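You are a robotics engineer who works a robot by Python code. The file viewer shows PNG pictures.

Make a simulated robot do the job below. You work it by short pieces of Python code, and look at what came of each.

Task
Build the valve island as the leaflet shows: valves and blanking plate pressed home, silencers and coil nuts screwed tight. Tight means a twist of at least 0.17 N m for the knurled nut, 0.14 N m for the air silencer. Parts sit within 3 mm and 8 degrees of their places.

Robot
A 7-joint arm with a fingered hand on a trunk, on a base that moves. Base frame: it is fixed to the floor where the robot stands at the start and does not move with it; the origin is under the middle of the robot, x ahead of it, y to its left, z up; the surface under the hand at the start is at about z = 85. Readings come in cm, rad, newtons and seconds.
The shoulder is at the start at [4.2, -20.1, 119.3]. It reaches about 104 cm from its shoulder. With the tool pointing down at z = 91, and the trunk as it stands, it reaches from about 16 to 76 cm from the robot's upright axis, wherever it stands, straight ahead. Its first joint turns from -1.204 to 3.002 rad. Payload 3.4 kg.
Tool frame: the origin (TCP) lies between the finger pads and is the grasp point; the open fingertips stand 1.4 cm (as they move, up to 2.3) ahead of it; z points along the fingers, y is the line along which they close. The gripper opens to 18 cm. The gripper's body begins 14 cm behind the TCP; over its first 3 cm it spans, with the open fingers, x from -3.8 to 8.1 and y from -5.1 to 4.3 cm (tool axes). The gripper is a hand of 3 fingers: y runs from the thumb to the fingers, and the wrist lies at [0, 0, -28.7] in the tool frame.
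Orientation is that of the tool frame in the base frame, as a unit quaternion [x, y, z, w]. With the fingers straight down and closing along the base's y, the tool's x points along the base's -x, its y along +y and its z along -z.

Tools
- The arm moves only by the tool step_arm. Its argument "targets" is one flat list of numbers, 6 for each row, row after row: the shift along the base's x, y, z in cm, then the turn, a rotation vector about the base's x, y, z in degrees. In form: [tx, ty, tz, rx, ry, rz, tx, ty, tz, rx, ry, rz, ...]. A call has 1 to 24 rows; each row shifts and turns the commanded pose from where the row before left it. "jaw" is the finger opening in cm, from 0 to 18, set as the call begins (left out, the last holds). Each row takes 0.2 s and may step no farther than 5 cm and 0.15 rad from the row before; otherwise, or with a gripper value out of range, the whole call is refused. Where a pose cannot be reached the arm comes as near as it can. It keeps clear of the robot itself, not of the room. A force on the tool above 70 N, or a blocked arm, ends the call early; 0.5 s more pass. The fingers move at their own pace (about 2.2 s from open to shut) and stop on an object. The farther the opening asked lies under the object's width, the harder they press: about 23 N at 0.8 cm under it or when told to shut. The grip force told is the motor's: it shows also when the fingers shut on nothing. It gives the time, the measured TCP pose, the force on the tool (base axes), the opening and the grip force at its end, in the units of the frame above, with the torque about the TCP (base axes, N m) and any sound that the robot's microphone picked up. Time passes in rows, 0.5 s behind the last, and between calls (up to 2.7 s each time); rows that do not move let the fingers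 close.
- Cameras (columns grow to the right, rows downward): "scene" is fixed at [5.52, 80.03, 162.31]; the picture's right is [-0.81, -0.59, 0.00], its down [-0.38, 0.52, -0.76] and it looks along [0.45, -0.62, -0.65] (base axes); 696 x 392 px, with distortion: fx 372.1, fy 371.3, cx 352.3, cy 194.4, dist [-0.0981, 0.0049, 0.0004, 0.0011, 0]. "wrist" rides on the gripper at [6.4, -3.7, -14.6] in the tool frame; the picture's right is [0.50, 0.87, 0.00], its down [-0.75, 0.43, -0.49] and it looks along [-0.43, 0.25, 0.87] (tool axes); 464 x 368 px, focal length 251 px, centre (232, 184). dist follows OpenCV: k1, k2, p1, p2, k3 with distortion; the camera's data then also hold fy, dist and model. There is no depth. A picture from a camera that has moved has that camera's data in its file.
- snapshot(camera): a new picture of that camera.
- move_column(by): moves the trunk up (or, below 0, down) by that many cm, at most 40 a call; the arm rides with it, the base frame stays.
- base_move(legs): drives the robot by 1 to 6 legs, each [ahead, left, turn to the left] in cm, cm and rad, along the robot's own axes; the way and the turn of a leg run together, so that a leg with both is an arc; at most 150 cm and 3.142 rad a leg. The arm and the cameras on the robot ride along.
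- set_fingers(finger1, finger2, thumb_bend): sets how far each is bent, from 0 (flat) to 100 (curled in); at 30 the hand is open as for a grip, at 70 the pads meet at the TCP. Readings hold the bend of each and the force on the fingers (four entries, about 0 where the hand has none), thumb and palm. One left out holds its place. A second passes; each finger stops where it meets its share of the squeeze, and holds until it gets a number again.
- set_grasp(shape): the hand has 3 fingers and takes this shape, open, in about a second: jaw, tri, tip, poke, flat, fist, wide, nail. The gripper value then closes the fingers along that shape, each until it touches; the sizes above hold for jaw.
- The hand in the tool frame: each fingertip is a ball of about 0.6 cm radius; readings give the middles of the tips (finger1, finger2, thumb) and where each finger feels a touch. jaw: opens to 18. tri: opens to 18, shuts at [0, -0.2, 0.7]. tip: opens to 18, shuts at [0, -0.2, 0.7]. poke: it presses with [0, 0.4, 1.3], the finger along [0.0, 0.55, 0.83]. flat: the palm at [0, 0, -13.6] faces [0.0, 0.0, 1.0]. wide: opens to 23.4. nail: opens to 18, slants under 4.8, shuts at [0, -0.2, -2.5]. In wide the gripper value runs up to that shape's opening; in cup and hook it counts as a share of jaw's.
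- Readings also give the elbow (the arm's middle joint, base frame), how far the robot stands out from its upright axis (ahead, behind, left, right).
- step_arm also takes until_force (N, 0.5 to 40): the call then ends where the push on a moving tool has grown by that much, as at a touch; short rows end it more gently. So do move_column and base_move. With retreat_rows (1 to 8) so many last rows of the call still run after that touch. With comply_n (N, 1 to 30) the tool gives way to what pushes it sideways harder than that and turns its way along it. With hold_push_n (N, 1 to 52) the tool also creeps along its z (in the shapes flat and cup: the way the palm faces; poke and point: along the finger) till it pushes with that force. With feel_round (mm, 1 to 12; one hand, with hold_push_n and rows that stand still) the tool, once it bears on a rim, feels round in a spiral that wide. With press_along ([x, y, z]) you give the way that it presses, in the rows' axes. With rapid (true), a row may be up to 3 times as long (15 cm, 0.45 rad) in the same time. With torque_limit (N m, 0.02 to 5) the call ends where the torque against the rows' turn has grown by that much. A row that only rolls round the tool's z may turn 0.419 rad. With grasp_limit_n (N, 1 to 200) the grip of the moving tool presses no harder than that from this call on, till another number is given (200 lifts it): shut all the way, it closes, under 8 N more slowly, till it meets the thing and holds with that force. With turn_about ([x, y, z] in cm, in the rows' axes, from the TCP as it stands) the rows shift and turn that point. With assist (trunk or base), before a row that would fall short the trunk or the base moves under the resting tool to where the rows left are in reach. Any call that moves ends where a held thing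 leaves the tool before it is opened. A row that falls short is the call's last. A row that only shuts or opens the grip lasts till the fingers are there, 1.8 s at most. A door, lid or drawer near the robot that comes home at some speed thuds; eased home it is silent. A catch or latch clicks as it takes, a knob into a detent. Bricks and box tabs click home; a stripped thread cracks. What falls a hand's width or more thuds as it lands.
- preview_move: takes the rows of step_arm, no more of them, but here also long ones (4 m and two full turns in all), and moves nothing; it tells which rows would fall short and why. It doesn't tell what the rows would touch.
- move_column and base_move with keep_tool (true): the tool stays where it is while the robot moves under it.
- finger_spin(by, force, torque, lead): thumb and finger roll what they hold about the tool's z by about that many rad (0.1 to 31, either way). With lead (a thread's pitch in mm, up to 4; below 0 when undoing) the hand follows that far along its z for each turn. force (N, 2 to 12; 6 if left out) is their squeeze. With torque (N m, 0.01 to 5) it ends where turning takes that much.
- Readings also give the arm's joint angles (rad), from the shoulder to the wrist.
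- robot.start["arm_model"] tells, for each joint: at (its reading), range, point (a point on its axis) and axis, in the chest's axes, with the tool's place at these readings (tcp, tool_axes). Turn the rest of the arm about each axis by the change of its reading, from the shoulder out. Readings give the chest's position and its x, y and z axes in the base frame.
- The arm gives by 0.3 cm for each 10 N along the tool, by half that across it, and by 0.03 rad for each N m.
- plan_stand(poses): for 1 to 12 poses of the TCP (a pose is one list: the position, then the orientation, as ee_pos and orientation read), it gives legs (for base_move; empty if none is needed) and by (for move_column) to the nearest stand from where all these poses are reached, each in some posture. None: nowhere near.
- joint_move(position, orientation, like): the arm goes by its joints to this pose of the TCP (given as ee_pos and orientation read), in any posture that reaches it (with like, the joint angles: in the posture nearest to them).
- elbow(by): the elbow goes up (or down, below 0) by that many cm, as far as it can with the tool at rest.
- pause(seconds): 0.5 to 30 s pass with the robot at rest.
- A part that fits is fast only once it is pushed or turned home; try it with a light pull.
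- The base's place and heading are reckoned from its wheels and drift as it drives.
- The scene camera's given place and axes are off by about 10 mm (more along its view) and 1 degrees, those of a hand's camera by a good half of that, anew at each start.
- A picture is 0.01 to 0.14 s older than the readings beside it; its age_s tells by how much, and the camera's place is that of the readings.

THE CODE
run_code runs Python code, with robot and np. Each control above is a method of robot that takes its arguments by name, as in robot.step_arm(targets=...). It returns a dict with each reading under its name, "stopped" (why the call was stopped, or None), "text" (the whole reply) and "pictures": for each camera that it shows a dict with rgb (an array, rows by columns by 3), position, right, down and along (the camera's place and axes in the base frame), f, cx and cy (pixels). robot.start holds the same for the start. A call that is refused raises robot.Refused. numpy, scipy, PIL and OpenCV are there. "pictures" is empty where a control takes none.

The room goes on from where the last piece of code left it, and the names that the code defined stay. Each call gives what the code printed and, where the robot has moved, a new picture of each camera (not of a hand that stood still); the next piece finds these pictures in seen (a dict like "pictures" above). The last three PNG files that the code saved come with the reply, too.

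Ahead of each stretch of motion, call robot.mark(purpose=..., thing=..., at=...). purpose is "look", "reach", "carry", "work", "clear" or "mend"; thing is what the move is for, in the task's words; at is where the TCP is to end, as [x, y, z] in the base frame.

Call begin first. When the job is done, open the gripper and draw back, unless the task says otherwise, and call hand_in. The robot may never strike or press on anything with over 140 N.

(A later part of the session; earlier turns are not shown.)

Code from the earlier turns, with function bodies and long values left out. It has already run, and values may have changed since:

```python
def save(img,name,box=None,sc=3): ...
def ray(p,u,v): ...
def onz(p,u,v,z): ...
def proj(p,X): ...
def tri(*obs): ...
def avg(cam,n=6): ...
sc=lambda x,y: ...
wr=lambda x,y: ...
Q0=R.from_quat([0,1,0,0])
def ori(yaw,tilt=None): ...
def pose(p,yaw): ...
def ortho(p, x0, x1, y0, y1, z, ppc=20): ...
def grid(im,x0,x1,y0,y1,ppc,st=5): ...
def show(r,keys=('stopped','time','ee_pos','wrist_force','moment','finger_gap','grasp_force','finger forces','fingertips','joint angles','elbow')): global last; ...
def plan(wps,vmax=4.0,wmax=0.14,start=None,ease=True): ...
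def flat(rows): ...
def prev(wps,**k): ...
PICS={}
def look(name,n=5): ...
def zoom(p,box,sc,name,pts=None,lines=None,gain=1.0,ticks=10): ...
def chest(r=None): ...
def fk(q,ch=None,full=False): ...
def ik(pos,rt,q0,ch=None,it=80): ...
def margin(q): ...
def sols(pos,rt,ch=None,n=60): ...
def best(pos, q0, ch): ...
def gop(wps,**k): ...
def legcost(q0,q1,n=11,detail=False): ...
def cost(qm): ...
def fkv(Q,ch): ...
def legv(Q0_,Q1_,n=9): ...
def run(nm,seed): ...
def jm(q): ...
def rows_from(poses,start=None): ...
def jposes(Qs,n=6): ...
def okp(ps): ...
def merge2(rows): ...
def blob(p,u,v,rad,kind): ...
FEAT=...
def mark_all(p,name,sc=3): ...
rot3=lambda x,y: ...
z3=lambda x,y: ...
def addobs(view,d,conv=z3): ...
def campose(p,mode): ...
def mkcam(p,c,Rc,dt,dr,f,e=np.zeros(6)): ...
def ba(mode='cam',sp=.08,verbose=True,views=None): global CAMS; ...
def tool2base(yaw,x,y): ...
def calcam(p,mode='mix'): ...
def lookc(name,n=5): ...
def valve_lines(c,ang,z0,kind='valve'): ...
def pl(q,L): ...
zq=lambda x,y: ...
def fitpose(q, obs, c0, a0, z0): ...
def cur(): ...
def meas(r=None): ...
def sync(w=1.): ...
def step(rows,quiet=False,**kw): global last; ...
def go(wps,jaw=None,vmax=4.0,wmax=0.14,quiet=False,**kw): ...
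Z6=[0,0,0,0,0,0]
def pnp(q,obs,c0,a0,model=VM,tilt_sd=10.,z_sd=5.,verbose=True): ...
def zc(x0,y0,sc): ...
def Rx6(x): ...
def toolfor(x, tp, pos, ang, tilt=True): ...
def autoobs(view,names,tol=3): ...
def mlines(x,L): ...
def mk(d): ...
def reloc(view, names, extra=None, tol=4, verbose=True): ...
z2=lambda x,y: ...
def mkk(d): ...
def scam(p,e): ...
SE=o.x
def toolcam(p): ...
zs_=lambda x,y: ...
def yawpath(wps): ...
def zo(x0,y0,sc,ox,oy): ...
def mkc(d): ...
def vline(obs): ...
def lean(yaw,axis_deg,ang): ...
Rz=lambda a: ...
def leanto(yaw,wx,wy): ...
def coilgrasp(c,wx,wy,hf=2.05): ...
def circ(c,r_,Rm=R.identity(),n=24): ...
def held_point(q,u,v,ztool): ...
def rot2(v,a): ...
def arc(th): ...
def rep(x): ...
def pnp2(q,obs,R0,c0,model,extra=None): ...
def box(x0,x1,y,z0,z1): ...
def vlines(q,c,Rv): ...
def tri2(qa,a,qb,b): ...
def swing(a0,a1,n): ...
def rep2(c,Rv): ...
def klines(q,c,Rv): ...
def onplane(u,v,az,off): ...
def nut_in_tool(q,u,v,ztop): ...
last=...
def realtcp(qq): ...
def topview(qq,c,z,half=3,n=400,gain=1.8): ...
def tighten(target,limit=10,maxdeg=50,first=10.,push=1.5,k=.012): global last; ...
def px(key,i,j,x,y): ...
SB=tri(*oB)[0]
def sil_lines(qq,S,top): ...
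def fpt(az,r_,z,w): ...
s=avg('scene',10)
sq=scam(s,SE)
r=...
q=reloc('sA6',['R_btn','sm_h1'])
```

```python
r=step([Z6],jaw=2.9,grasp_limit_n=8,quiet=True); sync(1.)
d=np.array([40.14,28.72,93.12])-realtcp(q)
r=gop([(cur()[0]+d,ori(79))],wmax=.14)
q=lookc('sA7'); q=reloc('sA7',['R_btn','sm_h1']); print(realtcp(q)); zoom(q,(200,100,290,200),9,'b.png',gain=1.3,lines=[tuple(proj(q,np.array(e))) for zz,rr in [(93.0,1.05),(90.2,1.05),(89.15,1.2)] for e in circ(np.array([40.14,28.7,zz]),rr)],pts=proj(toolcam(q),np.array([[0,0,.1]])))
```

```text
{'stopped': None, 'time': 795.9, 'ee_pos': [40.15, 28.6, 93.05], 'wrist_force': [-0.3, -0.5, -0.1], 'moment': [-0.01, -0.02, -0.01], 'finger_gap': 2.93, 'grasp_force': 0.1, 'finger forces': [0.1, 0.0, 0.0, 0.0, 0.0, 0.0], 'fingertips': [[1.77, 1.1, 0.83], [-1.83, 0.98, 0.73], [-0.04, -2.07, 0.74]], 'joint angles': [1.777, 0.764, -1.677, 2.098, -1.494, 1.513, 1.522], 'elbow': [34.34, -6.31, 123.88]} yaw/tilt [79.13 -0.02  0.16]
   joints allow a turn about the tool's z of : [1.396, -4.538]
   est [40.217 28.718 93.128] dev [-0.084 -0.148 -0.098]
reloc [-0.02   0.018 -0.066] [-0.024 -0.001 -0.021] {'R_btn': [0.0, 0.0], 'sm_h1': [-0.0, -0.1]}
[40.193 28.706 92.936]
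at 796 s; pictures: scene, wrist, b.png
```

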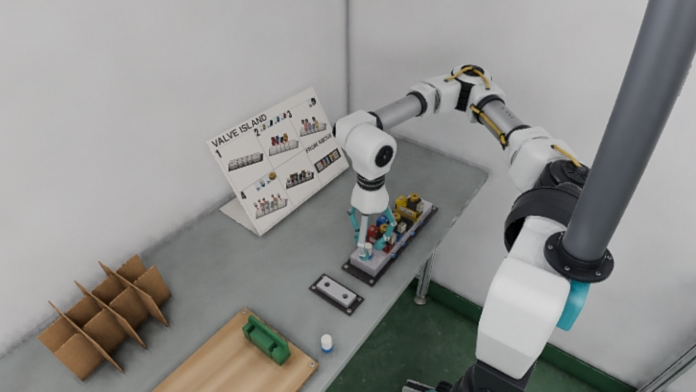

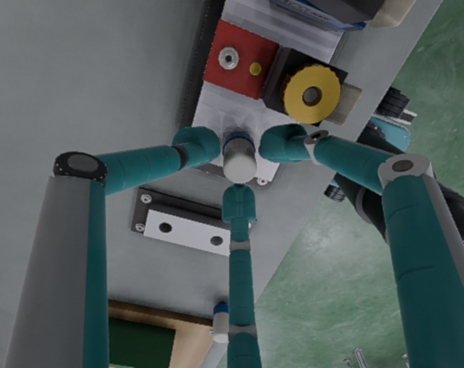

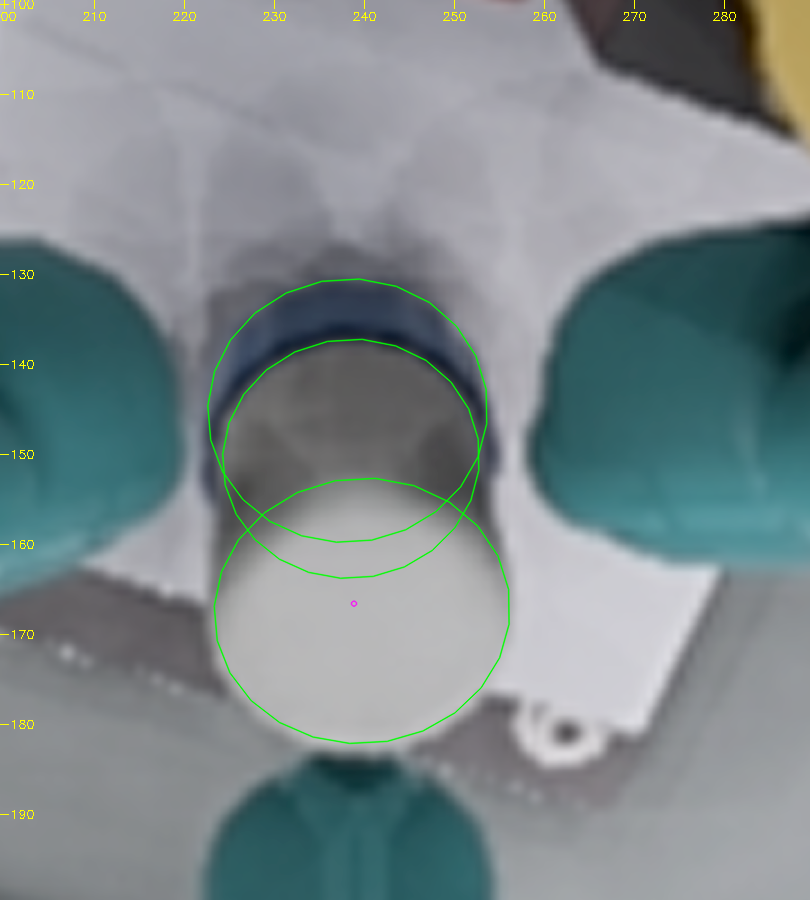

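```python
def ratchet(n,ref,deg=64.,tl=0.07,jaw=2.9,dz=-0.01,limit=8):
    # starts and ends with the fingers open at the start yaw; returns True at the seat (then still gripping)
    for i in range(n):
        r=step([Z6]+[[0,0,0,0,0,-deg/3]]*3,jaw=0,grasp_limit_n=limit,torque_limit=tl,quiet=True)
        yaw=(meas()[1]*Q0.inv()).as_euler('zyx',degrees=True)[0]
        print(i,r['time'],r['ee_pos'],round(yaw,1),r['wrist_force'],r['moment'],r['finger_gap'],r['finger forces'][:2],r['elbow'][2],r['stopped'],r.get('heard'))
        if r['stopped'] or r.get('heard') or np.linalg.norm(r['wrist_force'])>7 or not 1.5<r['finger_gap']<2.4: sync(1.); return True
        ref[2]+=dz
        e=ref-cur()[0]; e=np.clip(e,-.1,.1)
        rows=[Z6]+[[0,0,0,0,0,(deg-7)/3]]*3+[[*e,0,0,7]]
        r=step(rows,jaw=jaw,quiet=True)
        if r['stopped'] or np.linalg.norm(r['wrist_force'])>4: show(r); return True
    return False
sync(1.); REF=np.array([40.11,28.6,93.05])
seat=ratchet(6,REF)
def silview(n,marks,H,top):
    q=lookc(n); q=reloc(n,marks); print(realtcp(q)); zoom(q,(200,100,290,200),9,'b.png',gain=1.3,lines=[tuple(proj(q,np.array(e))) for zz,rr in [(top,1.05),(top-2.8,1.05),(top-3.85,1.2)] for e in circ(np.array([H[0],H[1],zz]),rr)],pts=proj(toolcam(q),np.array([[0,0,.1]]))); return q
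q=silview('sA8',['R_btn','sm_h1'],[40.14,28.7],93.0)
```

```text
0 797.9 [40.2, 28.56, 93.01] 15.1 [-1.1, -0.8, 0.3] [0.0, 0.02, 0.05] 1.81 [6.3, 4.3] 124.3 None None
1 802.2 [40.14, 28.59, 93.03] 14.7 [-0.1, -1.8, -0.4] [0.01, 0.03, 0.05] 1.96 [6.0, 5.5] 124.28 None None
2 806.4 [40.07, 28.72, 92.91] 15.1 [0.7, -1.5, 0.3] [-0.01, -0.01, 0.02] 2.01 [4.6, 4.6] 123.73 None None
3 811.2 [40.1, 28.58, 93.05] 15.1 [-1.0, 0.4, 0.5] [0.0, 0.02, 0.05] 2.04 [5.5, 5.0] 123.8 None None
4 816.1 [40.11, 28.58, 93.02] 15.1 [-1.4, 0.3, -0.1] [0.01, 0.0, 0.04] 1.89 [8.1, 7.4] 123.69 None None
5 820.2 [40.14, 28.57, 92.83] 14.8 [0.5, -2.3, -0.5] [-0.04, 0.0, 0.0] 1.82 [4.9, 4.6] 123.46 None None
reloc [ 0.034 -0.003  0.008] [ 0.001 -0.024 -0.051] {'R_btn': [0.1, 0.0], 'sm_h1': [-0.2, -0.0]}
[40.137 28.741 92.938]
at 822 s; pictures: scene, wrist, b.png
```

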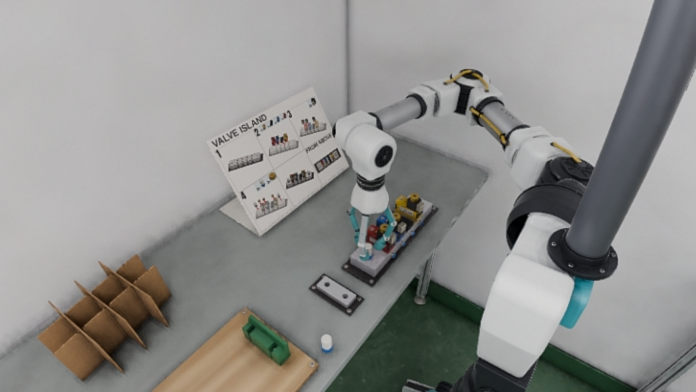

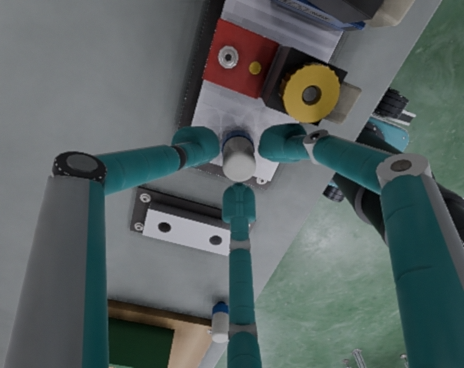

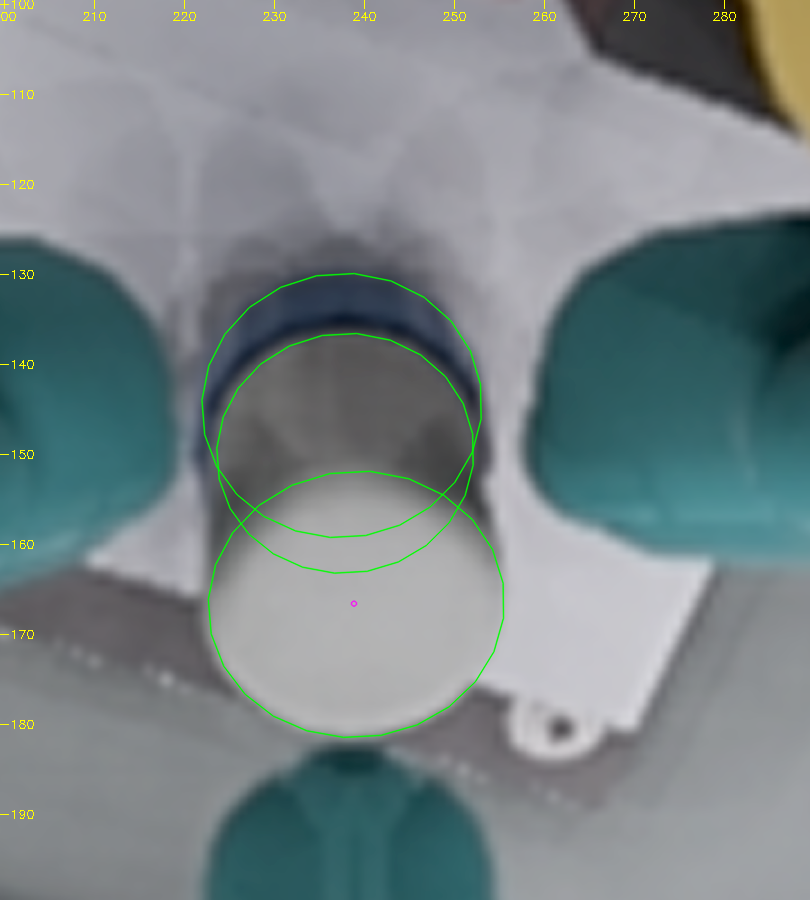

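```python
seat=ratchet(16,REF,tl=0.09,dz=-0.014)
print(seat)
q=silview('sA9',['R_btn','sm_h1'],[40.14,28.7],92.6)
```

```text
0 824.5 [40.18, 28.69, 93.01] 15.1 [1.0, 0.7, 0.0] [0.06, 0.0, 0.02] 1.92 [5.5, 5.7] 123.31 None None
1 828.6 [40.09, 28.64, 92.86] 15.1 [0.6, -2.4, -0.2] [-0.04, 0.0, 0.0] 1.65 [7.5, 6.3] 123.31 None None
2 832.9 [40.0, 28.61, 93.03] 14.9 [-0.4, -0.6, 0.0] [0.02, 0.02, 0.01] 1.94 [6.5, 5.2] 123.14 None None
3 837.9 [40.02, 28.66, 93.04] 14.9 [-0.2, -1.2, 0.4] [0.0, 0.02, -0.02] 2.07 [6.7, 6.2] 122.56 None None
4 842.2 [40.08, 28.4, 92.87] 14.8 [-2.5, -1.3, 0.7] [0.01, 0.04, 0.02] 1.95 [7.1, 4.8] 122.14 None None
5 846.7 [40.19, 28.51, 92.96] 15.1 [0.5, -1.7, -0.1] [-0.04, 0.01, 0.02] 1.66 [5.9, 4.5] 122.45 None None
6 851.4 [40.04, 28.54, 92.92] 15.3 [-0.5, -1.5, 0.6] [-0.01, 0.0, 0.05] 1.75 [5.9, 5.8] 122.41 None None
7 856.2 [40.05, 28.55, 92.76] 15.2 [-1.4, 0.0, -0.5] [0.03, 0.0, 0.02] 1.78 [8.0, 7.1] 122.71 None None
8 860.7 [40.28, 28.58, 92.93] 15.1 [0.3, -2.3, 0.7] [-0.01, -0.04, 0.01] 1.71 [7.0, 6.5] 122.2 None None
9 865.8 [40.22, 28.59, 92.8] 15.2 [0.5, -1.6, 0.1] [0.03, -0.02, 0.0] 1.94 [6.2, 6.2] 122.9 None None
10 870.1 [40.2, 28.66, 92.83] 15.1 [1.4, -0.9, 1.1] [-0.02, 0.05, 0.05] 1.99 [4.7, 4.3] 122.72 None None
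11 874.3 [40.16, 28.7, 92.94] 14.9 [1.8, -1.3, 0.5] [-0.03, -0.04, 0.0] 1.89 [4.0, 5.3] 122.56 None None
12 878.6 [40.12, 28.71, 92.72] 15.3 [-1.2, 1.4, 1.2] [0.0, 0.02, 0.04] 1.93 [5.3, 4.7] 122.52 None None
13 883.1 [40.14, 28.59, 92.74] 15.2 [-1.1, 0.9, -0.3] [0.02, 0.02, 0.02] 1.89 [8.1, 7.4] 122.16 None None
14 888.2 [40.1, 28.55, 92.77] 15.1 [-2.0, 1.1, -0.7] [0.05, 0.03, 0.01] 1.9 [7.0, 6.7] 122.4 None None
15 892.6 [40.13, 28.65, 92.9] 15.2 [0.4, 0.9, -0.1] [0.04, -0.02, 0.03] 1.98 [6.3, 6.2] 122.28 None None
False
reloc [0.054 0.016 0.033] [ 0.017 -0.017 -0.013] {'R_btn': [-0.0, -0.0], 'sm_h1': [-0.0, 0.0]}
[40.216 28.637 92.748]
at 895 s; pictures: scene, wrist, b.png
```

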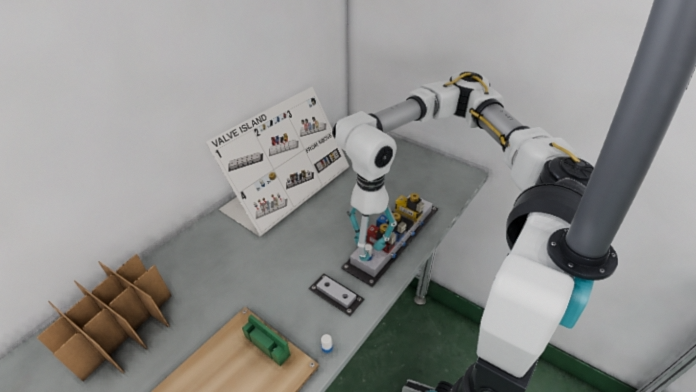

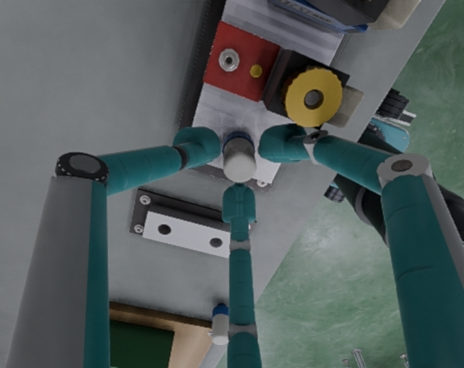

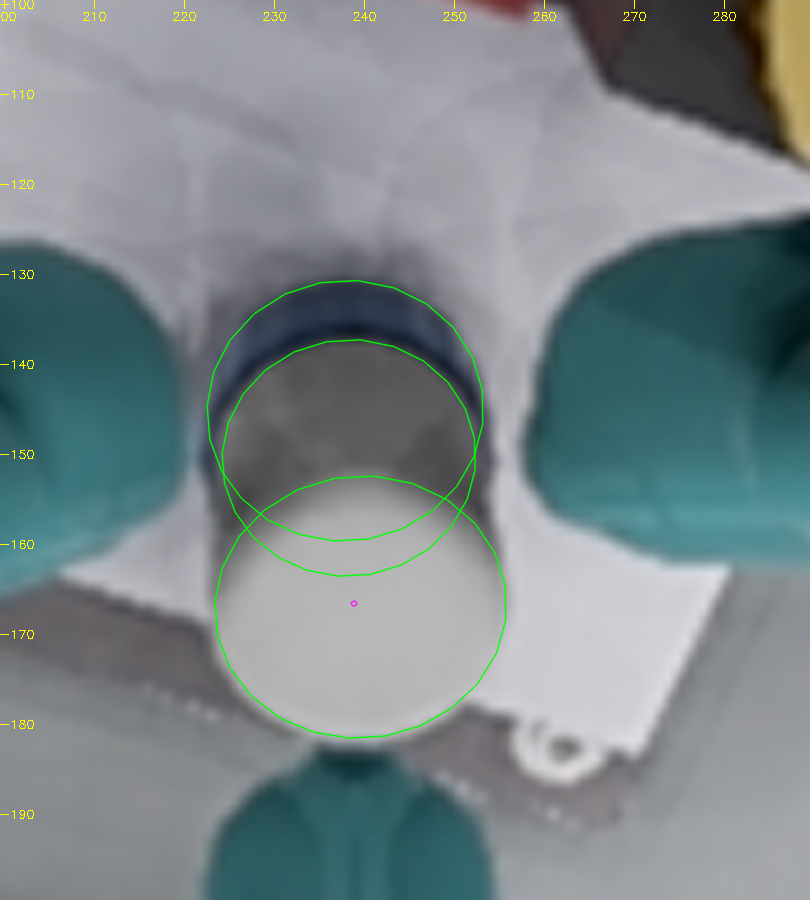

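```python
seat=ratchet(10,REF,tl=0.09,dz=-0.018)
print(seat)
q=silview('sA10',['R_btn','sm_h1'],[40.14,28.7],92.6)
```

```text
0 897.2 [40.06, 28.54, 92.75] 15.4 [-0.8, 0.2, 1.0] [0.03, -0.03, 0.1] 1.75 [8.3, 8.9] 122.53 stopped in row 4: the torque grew by the amount asked; the commanded pose is now the measured one None
True
reloc [0.045 0.056 0.024] [ 0.027 -0.023 -0.02 ] {'R_btn': [0.0, -0.0], 'sm_h1': [-0.1, 0.1]}
[40.195 28.593 92.677]
at 897 s; pictures: scene, wrist, b.png
```

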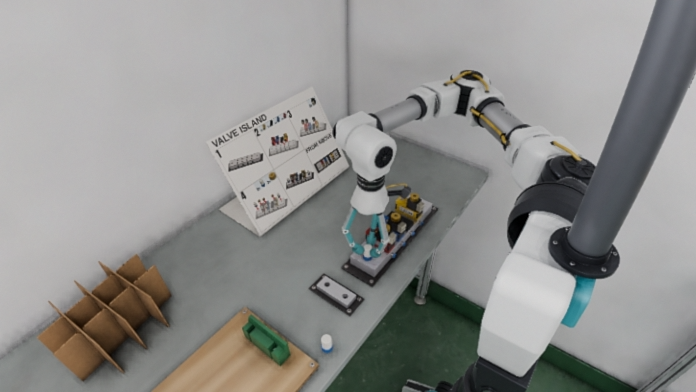

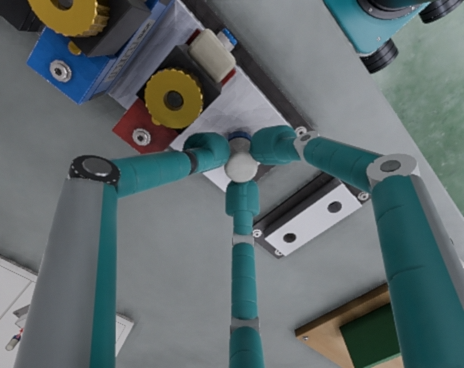

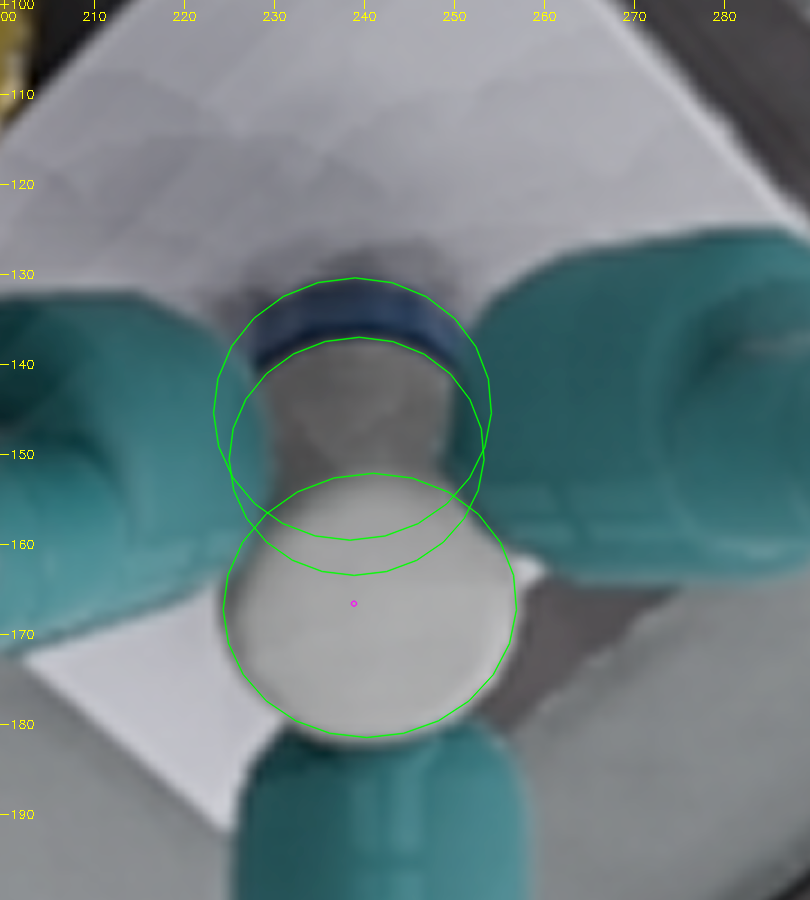

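```python
sync(1.)
r=step([Z6]+[[0,0,0,0,0,18]]*3+[[0.0,0.08,-.15,0,0,6]],jaw=2.9,quiet=True); show(r)
r=tighten(0.18,limit=16,maxdeg=48,first=12.,k=.008)
q=silview('sA11',['R_btn','sm_h1'],[40.14,28.7],92.6)
```

```text
{'stopped': None, 'time': 899.5, 'ee_pos': [40.18, 28.57, 92.55], 'wrist_force': [-0.9, 0.0, -0.8], 'moment': [0.0, -0.04, 0.02], 'finger_gap': 2.82, 'grasp_force': 0.0, 'finger forces': [0.0, 0.1, 0.1, 0.0, 0.0, 0.1], 'fingertips': [[1.77, 1.1, 0.74], [-1.83, 1.03, 0.84], [-0.01, -1.95, 0.62]], 'joint angles': [1.679, 0.764, -1.607, 2.093, -1.545, 1.555, 1.59], 'elbow': [34.4, -6.26, 122.46]} yaw/tilt [75.21  0.   -0.  ]
   joints allow a turn about the tool's z of : [1.396, -4.538]
grip [14.0, 15.2, 0.1, 0.1, 15.6, 0.0] [0.31, 0.05, 0.25] [0.05, 0.07, -0.03] [[0.91, 0.56, 0.74], [-0.87, 0.61, 0.75], [0.02, -1.11, 0.63]] [40.08, 28.55, 92.62]
12.0 [0.02, 0.03, 0.09] [1.22, 2.17, 0.15] [40.09, 28.59, 92.62] None None [15.4, 15.0, 0.0, 0.0, 15.6, 0.0]
23.9 [-0.02, -0.01, 0.26] [0.34, -0.87, -0.06] [40.09, 28.63, 92.61] None None [16.4, 14.9, 0.1, 0.0, 17.0, 0.1]
   again [-0.01, 0.02, 0.24] [0.3, -1.61, 0.23]
[[0.97, 0.45, 0.75], [-0.77, 0.58, 0.67], [-0.05, -1.13, 0.67]]
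reloc [ 0.046  0.032 -0.028] [-0.011 -0.007  0.002] {'R_btn': [-0.0, 0.0], 'sm_h1': [0.0, -0.1]}
[40.178 28.782 92.474]
at 905 s; pictures: scene, wrist, b.png
```

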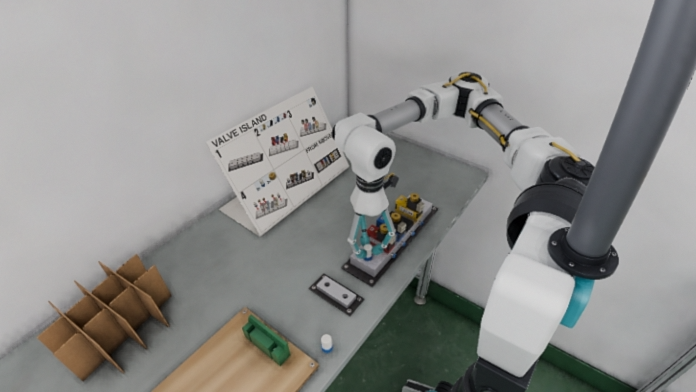

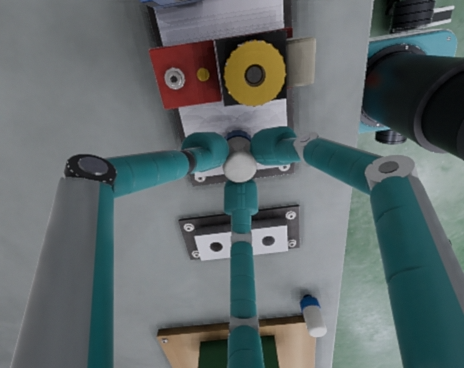

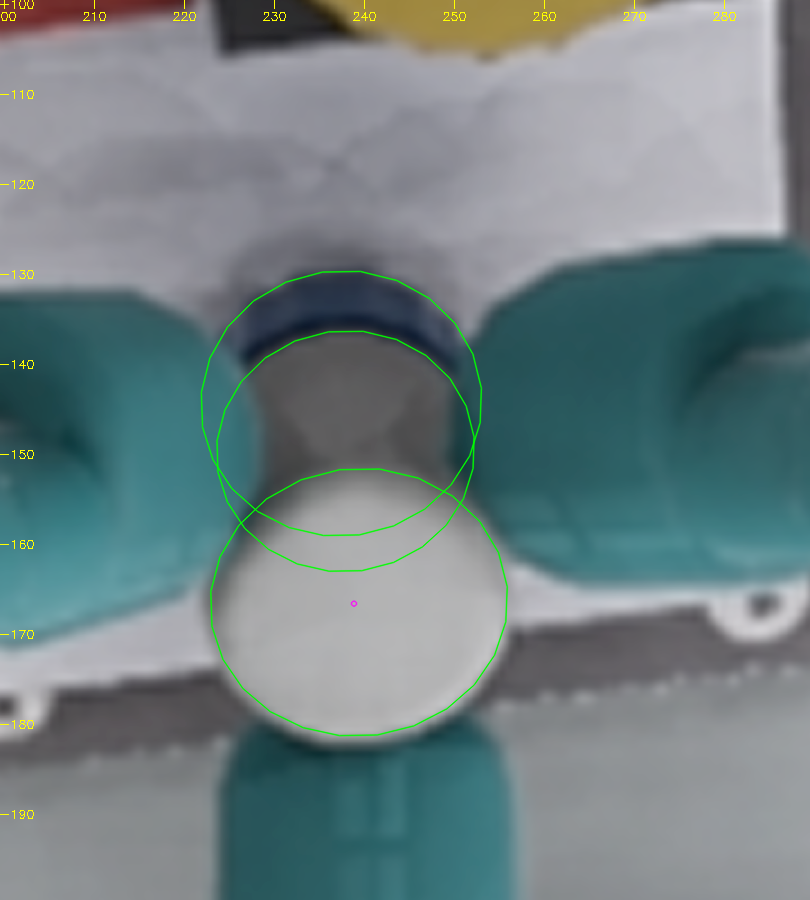

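```python
robot.mark(purpose="clear", thing="air silencer", at=[40.1,29.5,96.0])
r=step([Z6,[0,0,.3,0,0,0]],jaw=3.6,grasp_limit_n=7); sync(1.)
print(r.get('heard'))
robot.mark(purpose="reach", thing="air silencer", at=[33.65,52.95,90.05])
r=gop([([40.1,28.9,95.6],51),([38.5,36,97],70),([34.3,50.5,96],105),([33.65,52.9,92.3],112)],vmax=3.5,wmax=.13,jaw=4.2)
q=lookc('sB1'); zoom(q,(190,100,290,200),8,'b.png',gain=1.0,lines=sil_lines(q,SB,89.95))
```

```text
{'stopped': None, 'time': 906.7, 'ee_pos': [40.22, 28.7, 92.7], 'wrist_force': [0.0, 0.6, -0.4], 'moment': [0.01, 0.0, -0.03], 'finger_gap': 3.64, 'grasp_force': 0.0, 'finger forces': [0.1, 0.0, 0.1, 0.0, 0.0, 0.0], 'fingertips': [[2.11, 1.26, 0.85], [-2.06, 1.21, 0.73], [0.02, -2.35, 0.73]], 'joint angles': [1.674, 0.759, -1.6, 2.086, -1.546, 1.564, 2.007], 'elbow': [34.78, -6.1, 121.95]} yaw/tilt [51.34  0.16 -0.2 ]
   joints allow a turn about the tool's z of : [0.873, -4.887]
   est [40.136 28.658 92.819] dev [ 0.105  0.053 -0.149]
None
{'stopped': None, 'time': 909.4, 'ee_pos': [33.7, 52.93, 92.51], 'wrist_force': [-0.1, -0.1, 0.1], 'moment': [0.02, -0.02, -0.03], 'finger_gap': 4.12, 'grasp_force': 0.1, 'finger forces': [0.0, 0.1, 0.0, 0.0, 0.0, 0.0], 'fingertips': [[2.43, 1.34, 0.84], [-2.31, 1.45, 0.68], [0.02, -2.89, 0.82]], 'joint angles': [1.682, 0.066, -1.571, 1.824, -1.531, 1.56, 1.381], 'elbow': [43.35, 18.75, 121.55]} yaw/tilt [111.6   -0.06   0.09]
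   joints allow a turn about the tool's z of : [1.571, -4.363]
   est [33.66  52.906 92.342] dev [0.05 0.03 0.21]
at 909 s; pictures: scene, wrist, b.png
```

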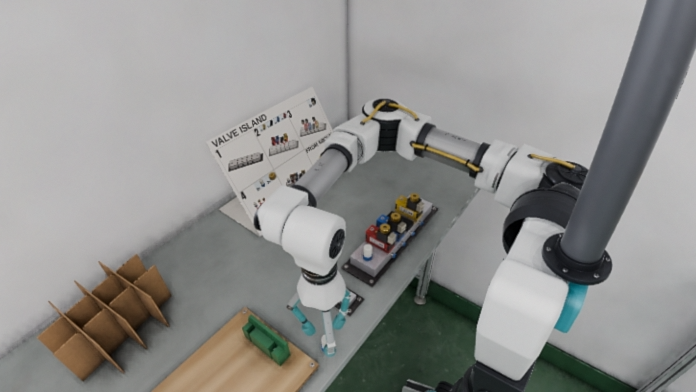

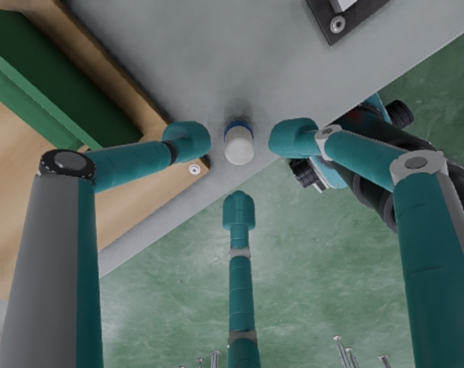

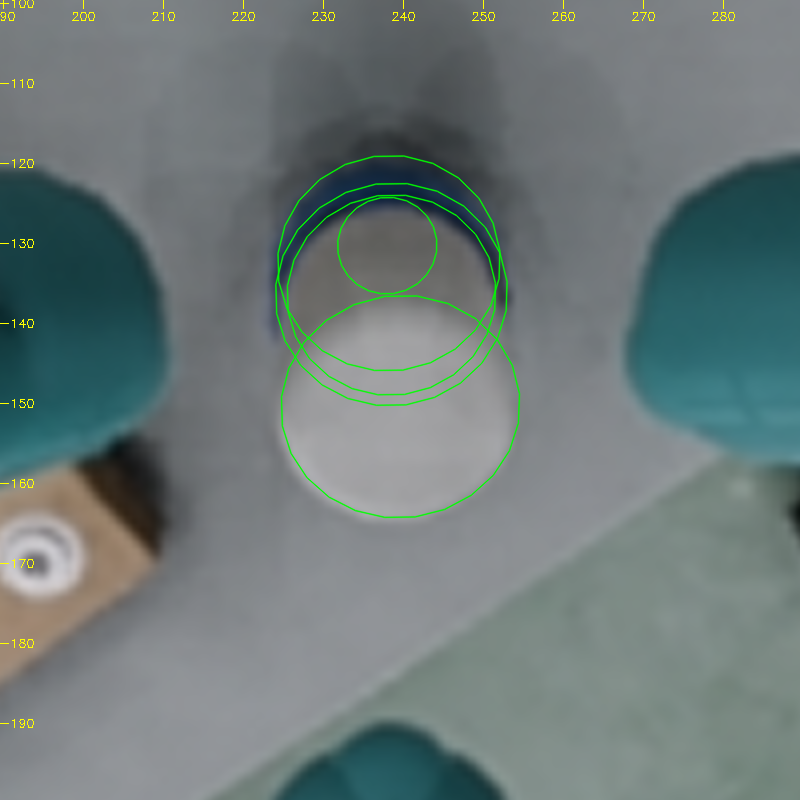

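```python
zb=zc(190,100,8)
nt,X=nut_in_tool(q,*zb(394,414),89.95); print(nt,X,realtcp(q)); d=meas()[1].apply([nt[0],nt[1],0]); print(d)
dz=-(nt[2]-0.05)
r=step([[d[0]*.6,d[1]*.6,dz*.3,0,0,0],[d[0]*.4,d[1]*.4,dz*.45,0,0,0],[0,0,dz*.25,0,0,0]],jaw=3.3)
q=lookc('sB2'); print(realtcp(q)); zoom(q,(190,110,290,210),8,'b.png',gain=1.0,lines=[tuple(proj(toolcam(q),np.array(e))) for zz,rr in [(.08,1.05),(2.85,1.05),(3.9,1.2)] for e in circ(np.array([0,0,zz]),rr)])
```

```text
[0.108 0.021 2.443] [33.682 52.934 89.95 ] [33.661 53.032 92.394]
[ 0.02  -0.108 -0.   ]
{'stopped': None, 'time': 910.4, 'ee_pos': [33.62, 52.86, 90.03], 'wrist_force': [-0.1, -1.2, 0.2], 'moment': [0.02, 0.02, 0.01], 'finger_gap': 3.19, 'grasp_force': 0.1, 'finger forces': [0.0, 0.0, 0.0, 0.1, 0.1, 0.0], 'fingertips': [[1.95, 1.13, 0.66], [-2.01, 1.15, 0.68], [0.0, -2.21, 0.75]], 'joint angles': [1.649, 0.07, -1.606, 1.833, -1.573, 1.532, 1.386], 'elbow': [43.57, 18.36, 120.38]} yaw/tilt [111.6   -0.13   0.19]
   joints allow a turn about the tool's z of : [1.571, -4.363]
   est [33.668 52.811 89.965] dev [-0.06   0.062  0.081]
[33.675 52.798 89.918]
at 910 s; pictures: scene, wrist, b.png
```

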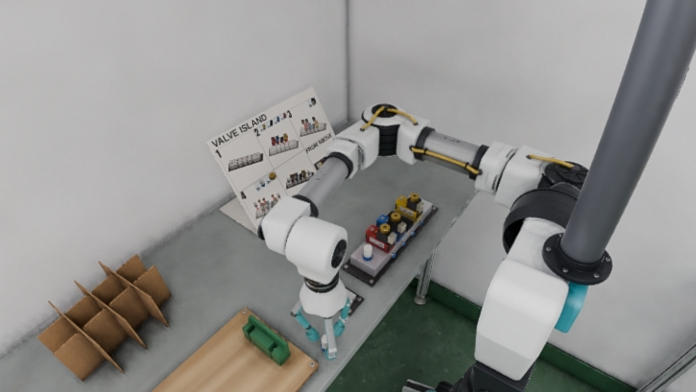

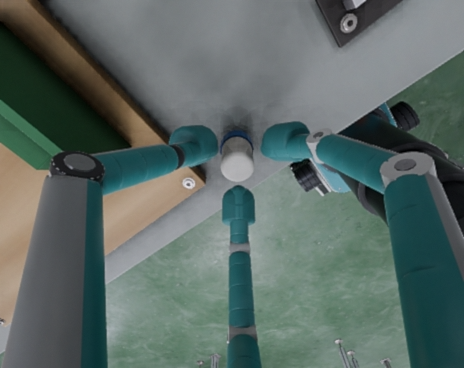

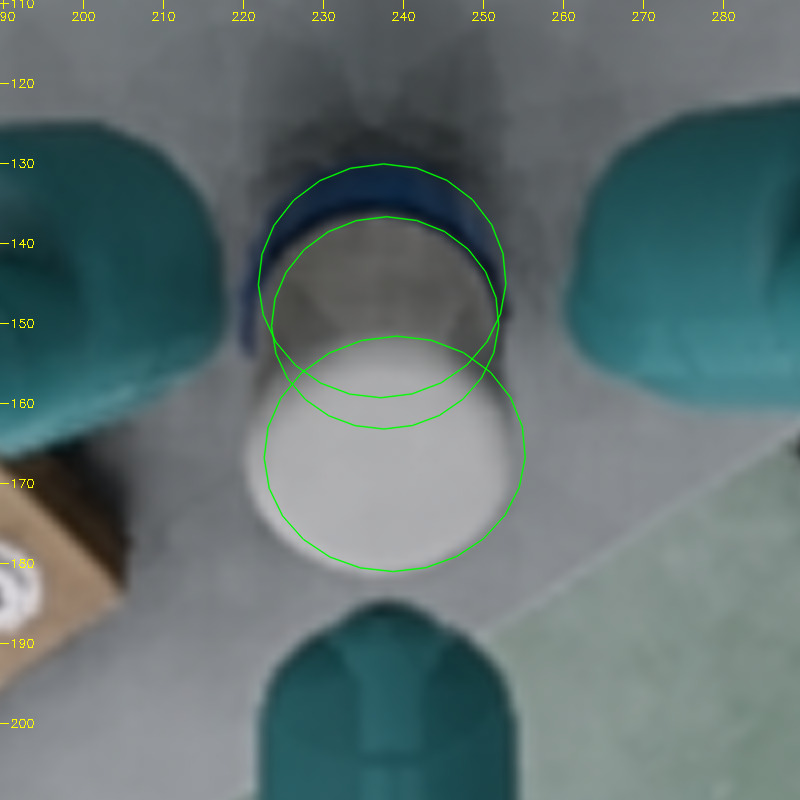

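```python
r=step([[0.08,0.1,0,0,0,0]],quiet=True)
r=step([Z6]*3,jaw=0,grasp_limit_n=8)
q=lookc('sB3'); zoom(q,(190,110,290,210),8,'a.png',gain=1.2,lines=[tuple(proj(toolcam(q),np.array(e))) for zz,rr in [(.08,1.05),(2.85,1.05),(3.9,1.2)] for e in circ(np.array([0,0,zz]),rr)])
if r['grasp_force']>5 and r['finger_gap']>1.5:
    robot.mark(purpose="carry", thing="air silencer", at=[40.12,2.28,93.2])
    r=gop([([33.9,52.3,94.5],114),([37,40,101.5],125),([40.5,20,103.3],145),([40.3,5.5,102.6],160),([40.12,2.3,98.5],162),([40.12,2.28,94.6],162)],vmax=4.0,wmax=.12)
    q=lookc('sB4'); q=reloc('sB4',['Y_btn','K_btn','m_s3','B_btn']); print(realtcp(q)); zoom(q,(200,100,290,200),9,'b.png',gain=1.3,lines=[tuple(proj(toolcam(q),np.array(e))) for zz,rr in [(.08,1.05),(2.85,1.05),(3.9,1.2)] for e in circ(np.array([0,0,zz]),rr)],pts=proj(q,np.array([FEAT['holeR'][0]])))
```

```text
{'stopped': None, 'time': 912.2, 'ee_pos': [33.61, 52.88, 90.07], 'wrist_force': [0.0, -0.3, 0.6], 'moment': [0.0, -0.01, 0.02], 'finger_gap': 1.76, 'grasp_force': 7.9, 'finger forces': [7.2, 6.8, 0.1, 0.0, 7.0, 0.0], 'fingertips': [[1.25, 0.67, 0.72], [-1.46, 0.81, 0.73], [-0.02, -1.35, 0.68]], 'joint angles': [1.651, 0.068, -1.606, 1.827, -1.573, 1.532, 1.384], 'elbow': [43.42, 18.63, 120.2]} yaw/tilt [111.6   -0.13   0.19]
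   mean force : [0.25, 0.03, 0.05]
   touch : [[0.91, 0.45, 0.75], [-0.99, 0.76, 0.69], [-0.14, -0.98, 0.73]]
   joints allow a turn about the tool's z of : [1.571, -4.363]
   est [33.7   52.9   90.003] dev [-0.113 -0.024  0.084]
{'stopped': None, 'time': 916.3, 'ee_pos': [40.11, 2.19, 94.31], 'wrist_force': [0.2, 0.4, -0.7], 'moment': [-0.01, -0.03, 0.03], 'finger_gap': 1.93, 'grasp_force': 6.2, 'finger forces': [5.4, 5.5, 0.1, 0.0, 4.7, 0.0], 'fingertips': [[1.25, 0.67, 0.72], [-1.46, 0.81, 0.73], [-0.02, -1.35, 0.68]], 'joint angles': [1.464, 1.447, -1.302, 2.039, -1.545, 1.677, -0.668], 'elbow': [12.53, -20.01, 119.93]} yaw/tilt [162.28   0.32   0.17]
   touch : [[0.83, 0.47, 0.68], [-1.06, 0.66, 0.72], [-0.08, -1.04, 0.66]]
   joints allow a turn about the tool's z of : [3.665, -2.269]
   est [40.118  2.262 94.542] dev [-0.01 -0.09 -0.29]
miss sB4 B_btn [-18.628  51.646] (np.float64(-18.628153915126035), np.float64(59.278836094366))
reloc [ 0.09  -0.008  0.052] [-0.005 -0.024 -0.003] {'Y_btn': [0.0, -0.0], 'K_btn': [-0.1, -0.0], 'm_s3': [0.1, -0.0]}
[40.18   2.226 94.506]
at 916 s; pictures: scene, wrist, a.png, b.png
```

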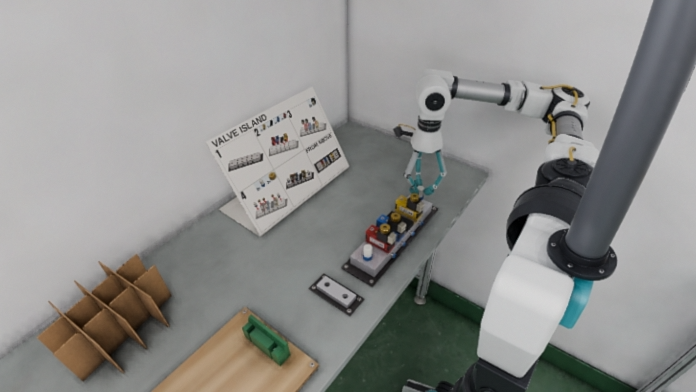

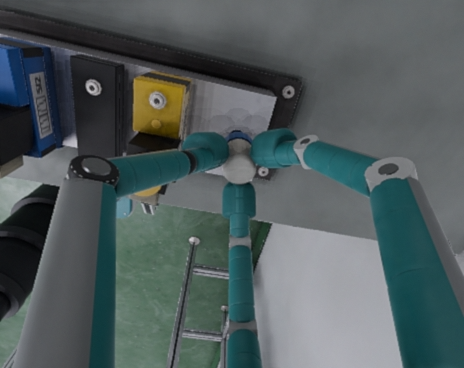

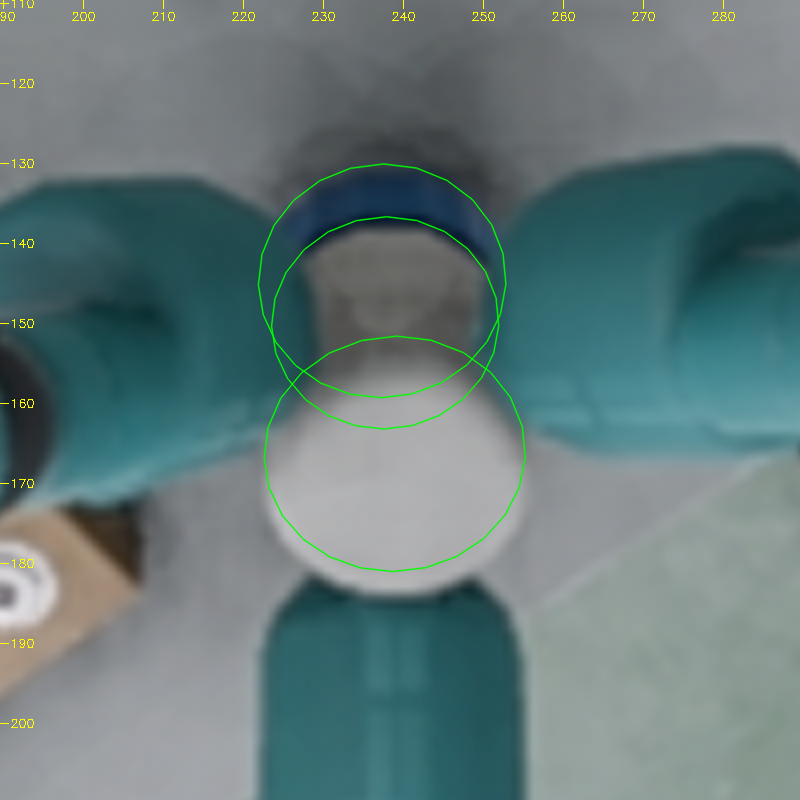

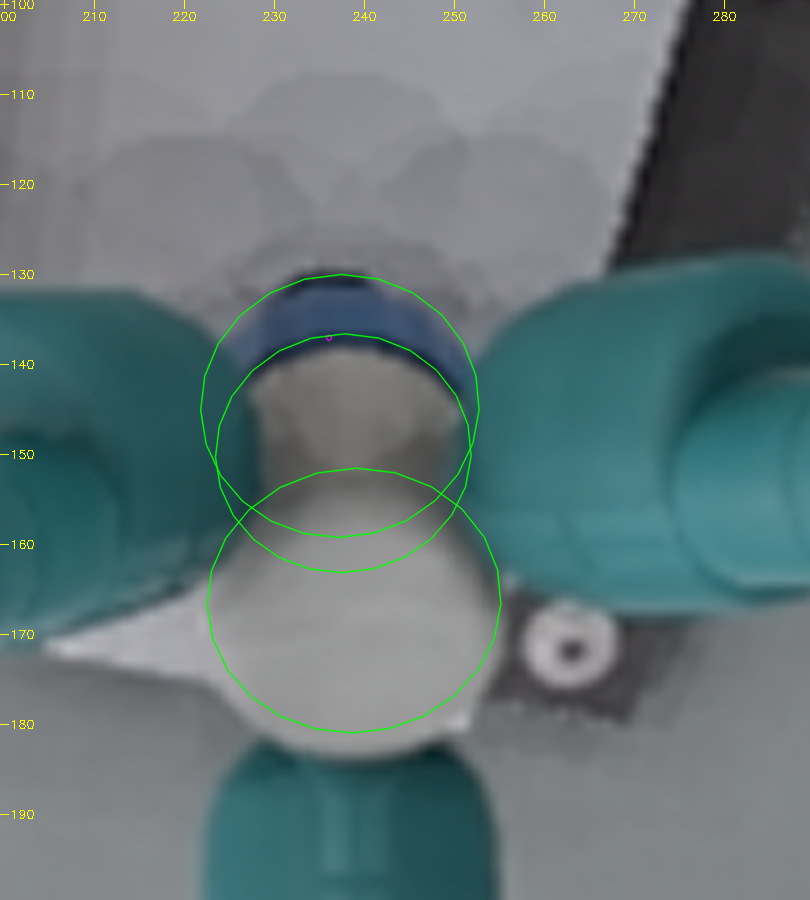

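```python
r=step([[0.04,0.04,-.25,0,0.3,0],[0.045,0.04,-.3,0,0.2,0]]+[[0,0,-.12,0,0,0]]*10,until_force=3)
q=silview('sB5',['Y_btn','K_btn','m_s3'],[40.12,2.28],93.1)
```

```text
{'stopped': "stopped in row 12: the force on the tool changed by as much as was asked; the commanded pose now lies on the row's line, as far along as the tool got", 'time': 919.1, 'ee_pos': [40.24, 2.13, 93.16], 'wrist_force': [0.6, -1.5, 1.5], 'moment': [-0.02, -0.02, -0.05], 'finger_gap': 1.81, 'grasp_force': 7.6, 'finger forces': [7.8, 7.2, 0.0, 0.0, 7.0, 0.1], 'fingertips': [[1.25, 0.67, 0.72], [-1.46, 0.81, 0.73], [-0.02, -1.35, 0.68]], 'joint angles': [1.442, 1.44, -1.312, 2.035, -1.564, 1.656, -0.665], 'elbow': [12.77, -19.71, 119.78]} yaw/tilt [162.28   0.71  -0.12]
   touch : [[0.85, 0.5, 0.72], [-1.01, 0.62, 0.67], [-0.1, -1.0, 0.72]]
   joints allow a turn about the tool's z of : [3.665, -2.269]
   stopped in row 12 : the force on the tool changed by as much as was asked; the commanded pose now lies on the row's line, as far along as the tool got
   est [40.24  2.13 93.16] dev [ 0.037 -0.212  0.368]
reloc [0.004 0.065 0.06 ] [ 0.015 -0.024  0.039] {'Y_btn': [-0.1, 0.1], 'K_btn': [0.0, 0.0], 'm_s3': [0.1, -0.2]}
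[40.261  2.317 93.173]
at 919 s; pictures: scene, wrist, b.png
```

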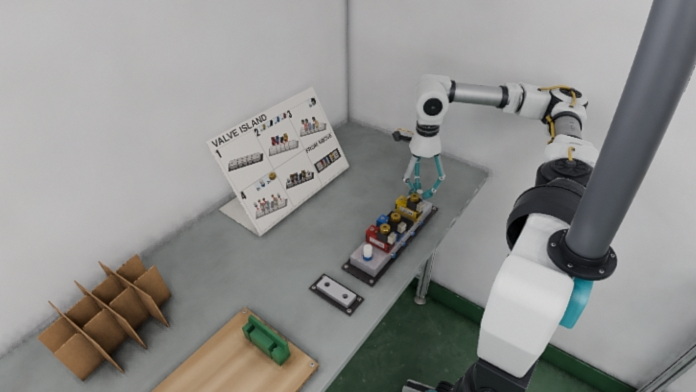

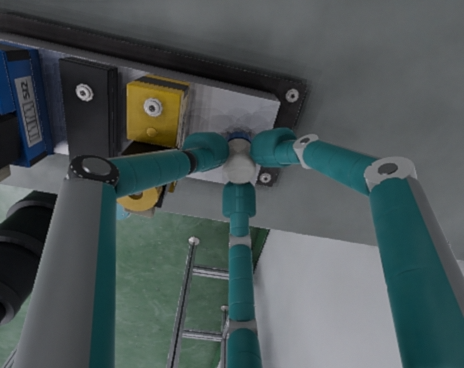

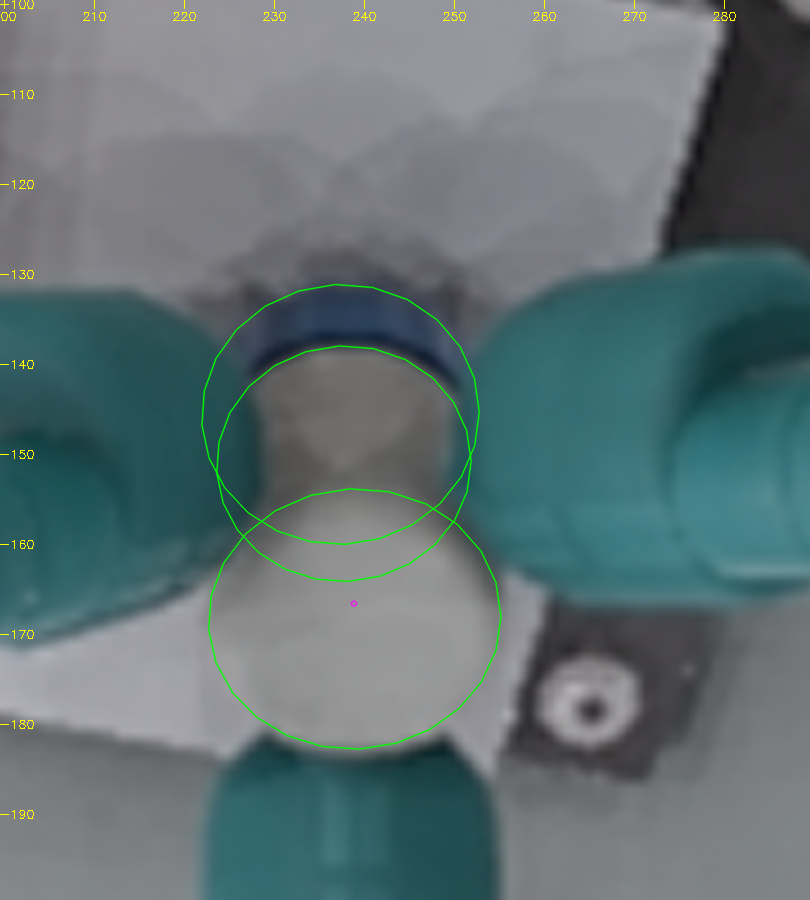

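```python
import inspect
print(cur())
print(last['text'] if isinstance(last,dict) else last)
```

```text
(array([40.24,  2.13, 93.16]), Rotation.from_matrix(array([[ 0.952, -0.304, -0.012],
                            [-0.304, -0.953, -0.002],
                            [-0.011,  0.006, -1.   ]])))
time: 919.1
ee_pos: [40.24, 2.13, 93.16]
orientation: [0.988, -0.154, -0.006, 0.002]
wrist_force: [0.6, -1.5, 1.5]
moment: [-0.02, -0.02, -0.05]
finger_gap: 1.81
grasp_force: 7.6
shape: tip
bend: [67.0, 66.0, 66.0]
finger forces: [7.8, 7.2, 0.0, 0.0, 7.0, 0.1]
fingertips: [[1.25, 0.67, 0.72], [-1.46, 0.81, 0.73], [-0.02, -1.35, 0.68]]
touch: [[0.85, 0.5, 0.72], [-1.01, 0.62, 0.67], [-0.1, -1.0, 0.72]]
joint angles: [1.442, 1.44, -1.312, 2.035, -1.564, 1.656, -0.665]
elbow: [12.77, -19.71, 119.78]
joints allow a turn about the tool's z of: [3.665, -2.269]
trunk travel left (down, up): [-31.1, 23.1]
robot x, y, heading: [0.42, 37.88, 0.003]
stands out: [49.2, 28.9, 25.7, 65.8]
chest position: [2.95, 37.25, 120.51]
chest axes: [[0.9979, 0.0048, -0.0647], [-0.0044, 1.0, 0.0057], [0.0647, -0.0054, 0.9979]]
stopped in row 12: the force on the tool changed by as much as was asked; the commanded pose now lies on the row's line, as far along as the tool got
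at 919 s; pictures: none, as the robot has not moved
```

```python
robot.mark(purpose='work',thing='air silencer',at=[40.12,2.28,92.7])
r=step([[0,0,-.03,0,0,-3]]+[[0,0,-.006,0,0,-7.3]]*8, turn_about=[-0.14,-0.03,0], torque_limit=.09, until_force=6)
sync(1.)
print(cur()[0],(meas()[1]*Q0.inv()).as_euler('zyx',degrees=True))
```

```text
{'stopped': None, 'time': 921.5, 'ee_pos': [40.06, 2.06, 93.09], 'wrist_force': [1.8, -1.2, 0.6], 'moment': [0.03, -0.05, 0.02], 'finger_gap': 1.81, 'grasp_force': 8.0, 'finger forces': [8.1, 7.7, 0.0, 0.1, 8.3, 0.1], 'fingertips': [[1.25, 0.67, 0.72], [-1.46, 0.81, 0.73], [-0.02, -1.35, 0.68]], 'joint angles': [1.396, 1.456, -1.267, 2.039, -1.557, 1.642, 0.398], 'elbow': [12.36, -19.54, 119.54]} yaw/tilt [100.62   0.4    0.78]
   touch : [[0.91, 0.52, 0.61], [-0.97, 0.7, 0.69], [-0.02, -1.02, 0.76]]
   joints allow a turn about the tool's z of : [2.618, -3.316]
   est [40.204  2.116 93.084] dev [-0.18  -0.07   0.008]
[40.06  2.06 93.09] [100.621   0.397   0.776]
at 921 s; pictures: scene, wrist
```

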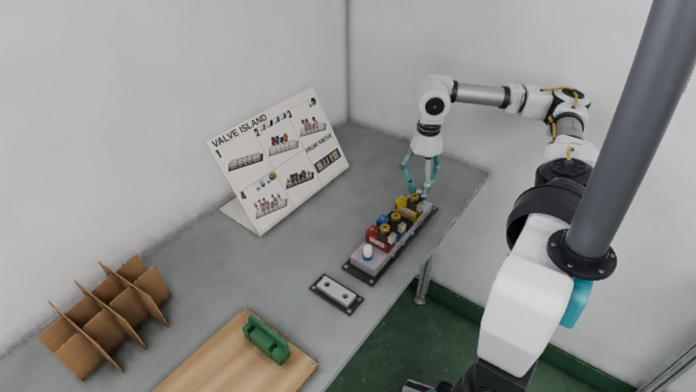

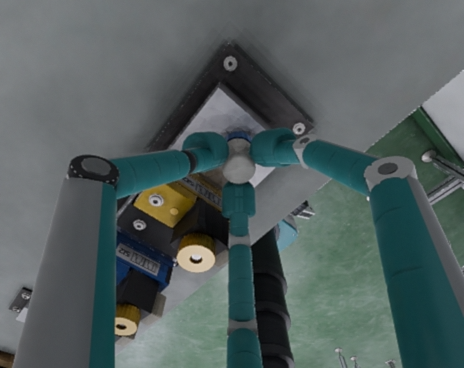

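```python
q=silview('sr1',['Y_btn','K_btn','m_s3'],[40.12,2.28],93.05)
print(cur()[0])
```

```text
reloc [0.082 0.088 0.079] [ 0.043 -0.047  0.062] {'Y_btn': [0.0, 0.0], 'K_btn': [0.1, 0.1], 'm_s3': [-0.2, -0.1]}
[40.186  2.176 93.118]
[40.06  2.06 93.09]
at 921 s; pictures: b.png
```

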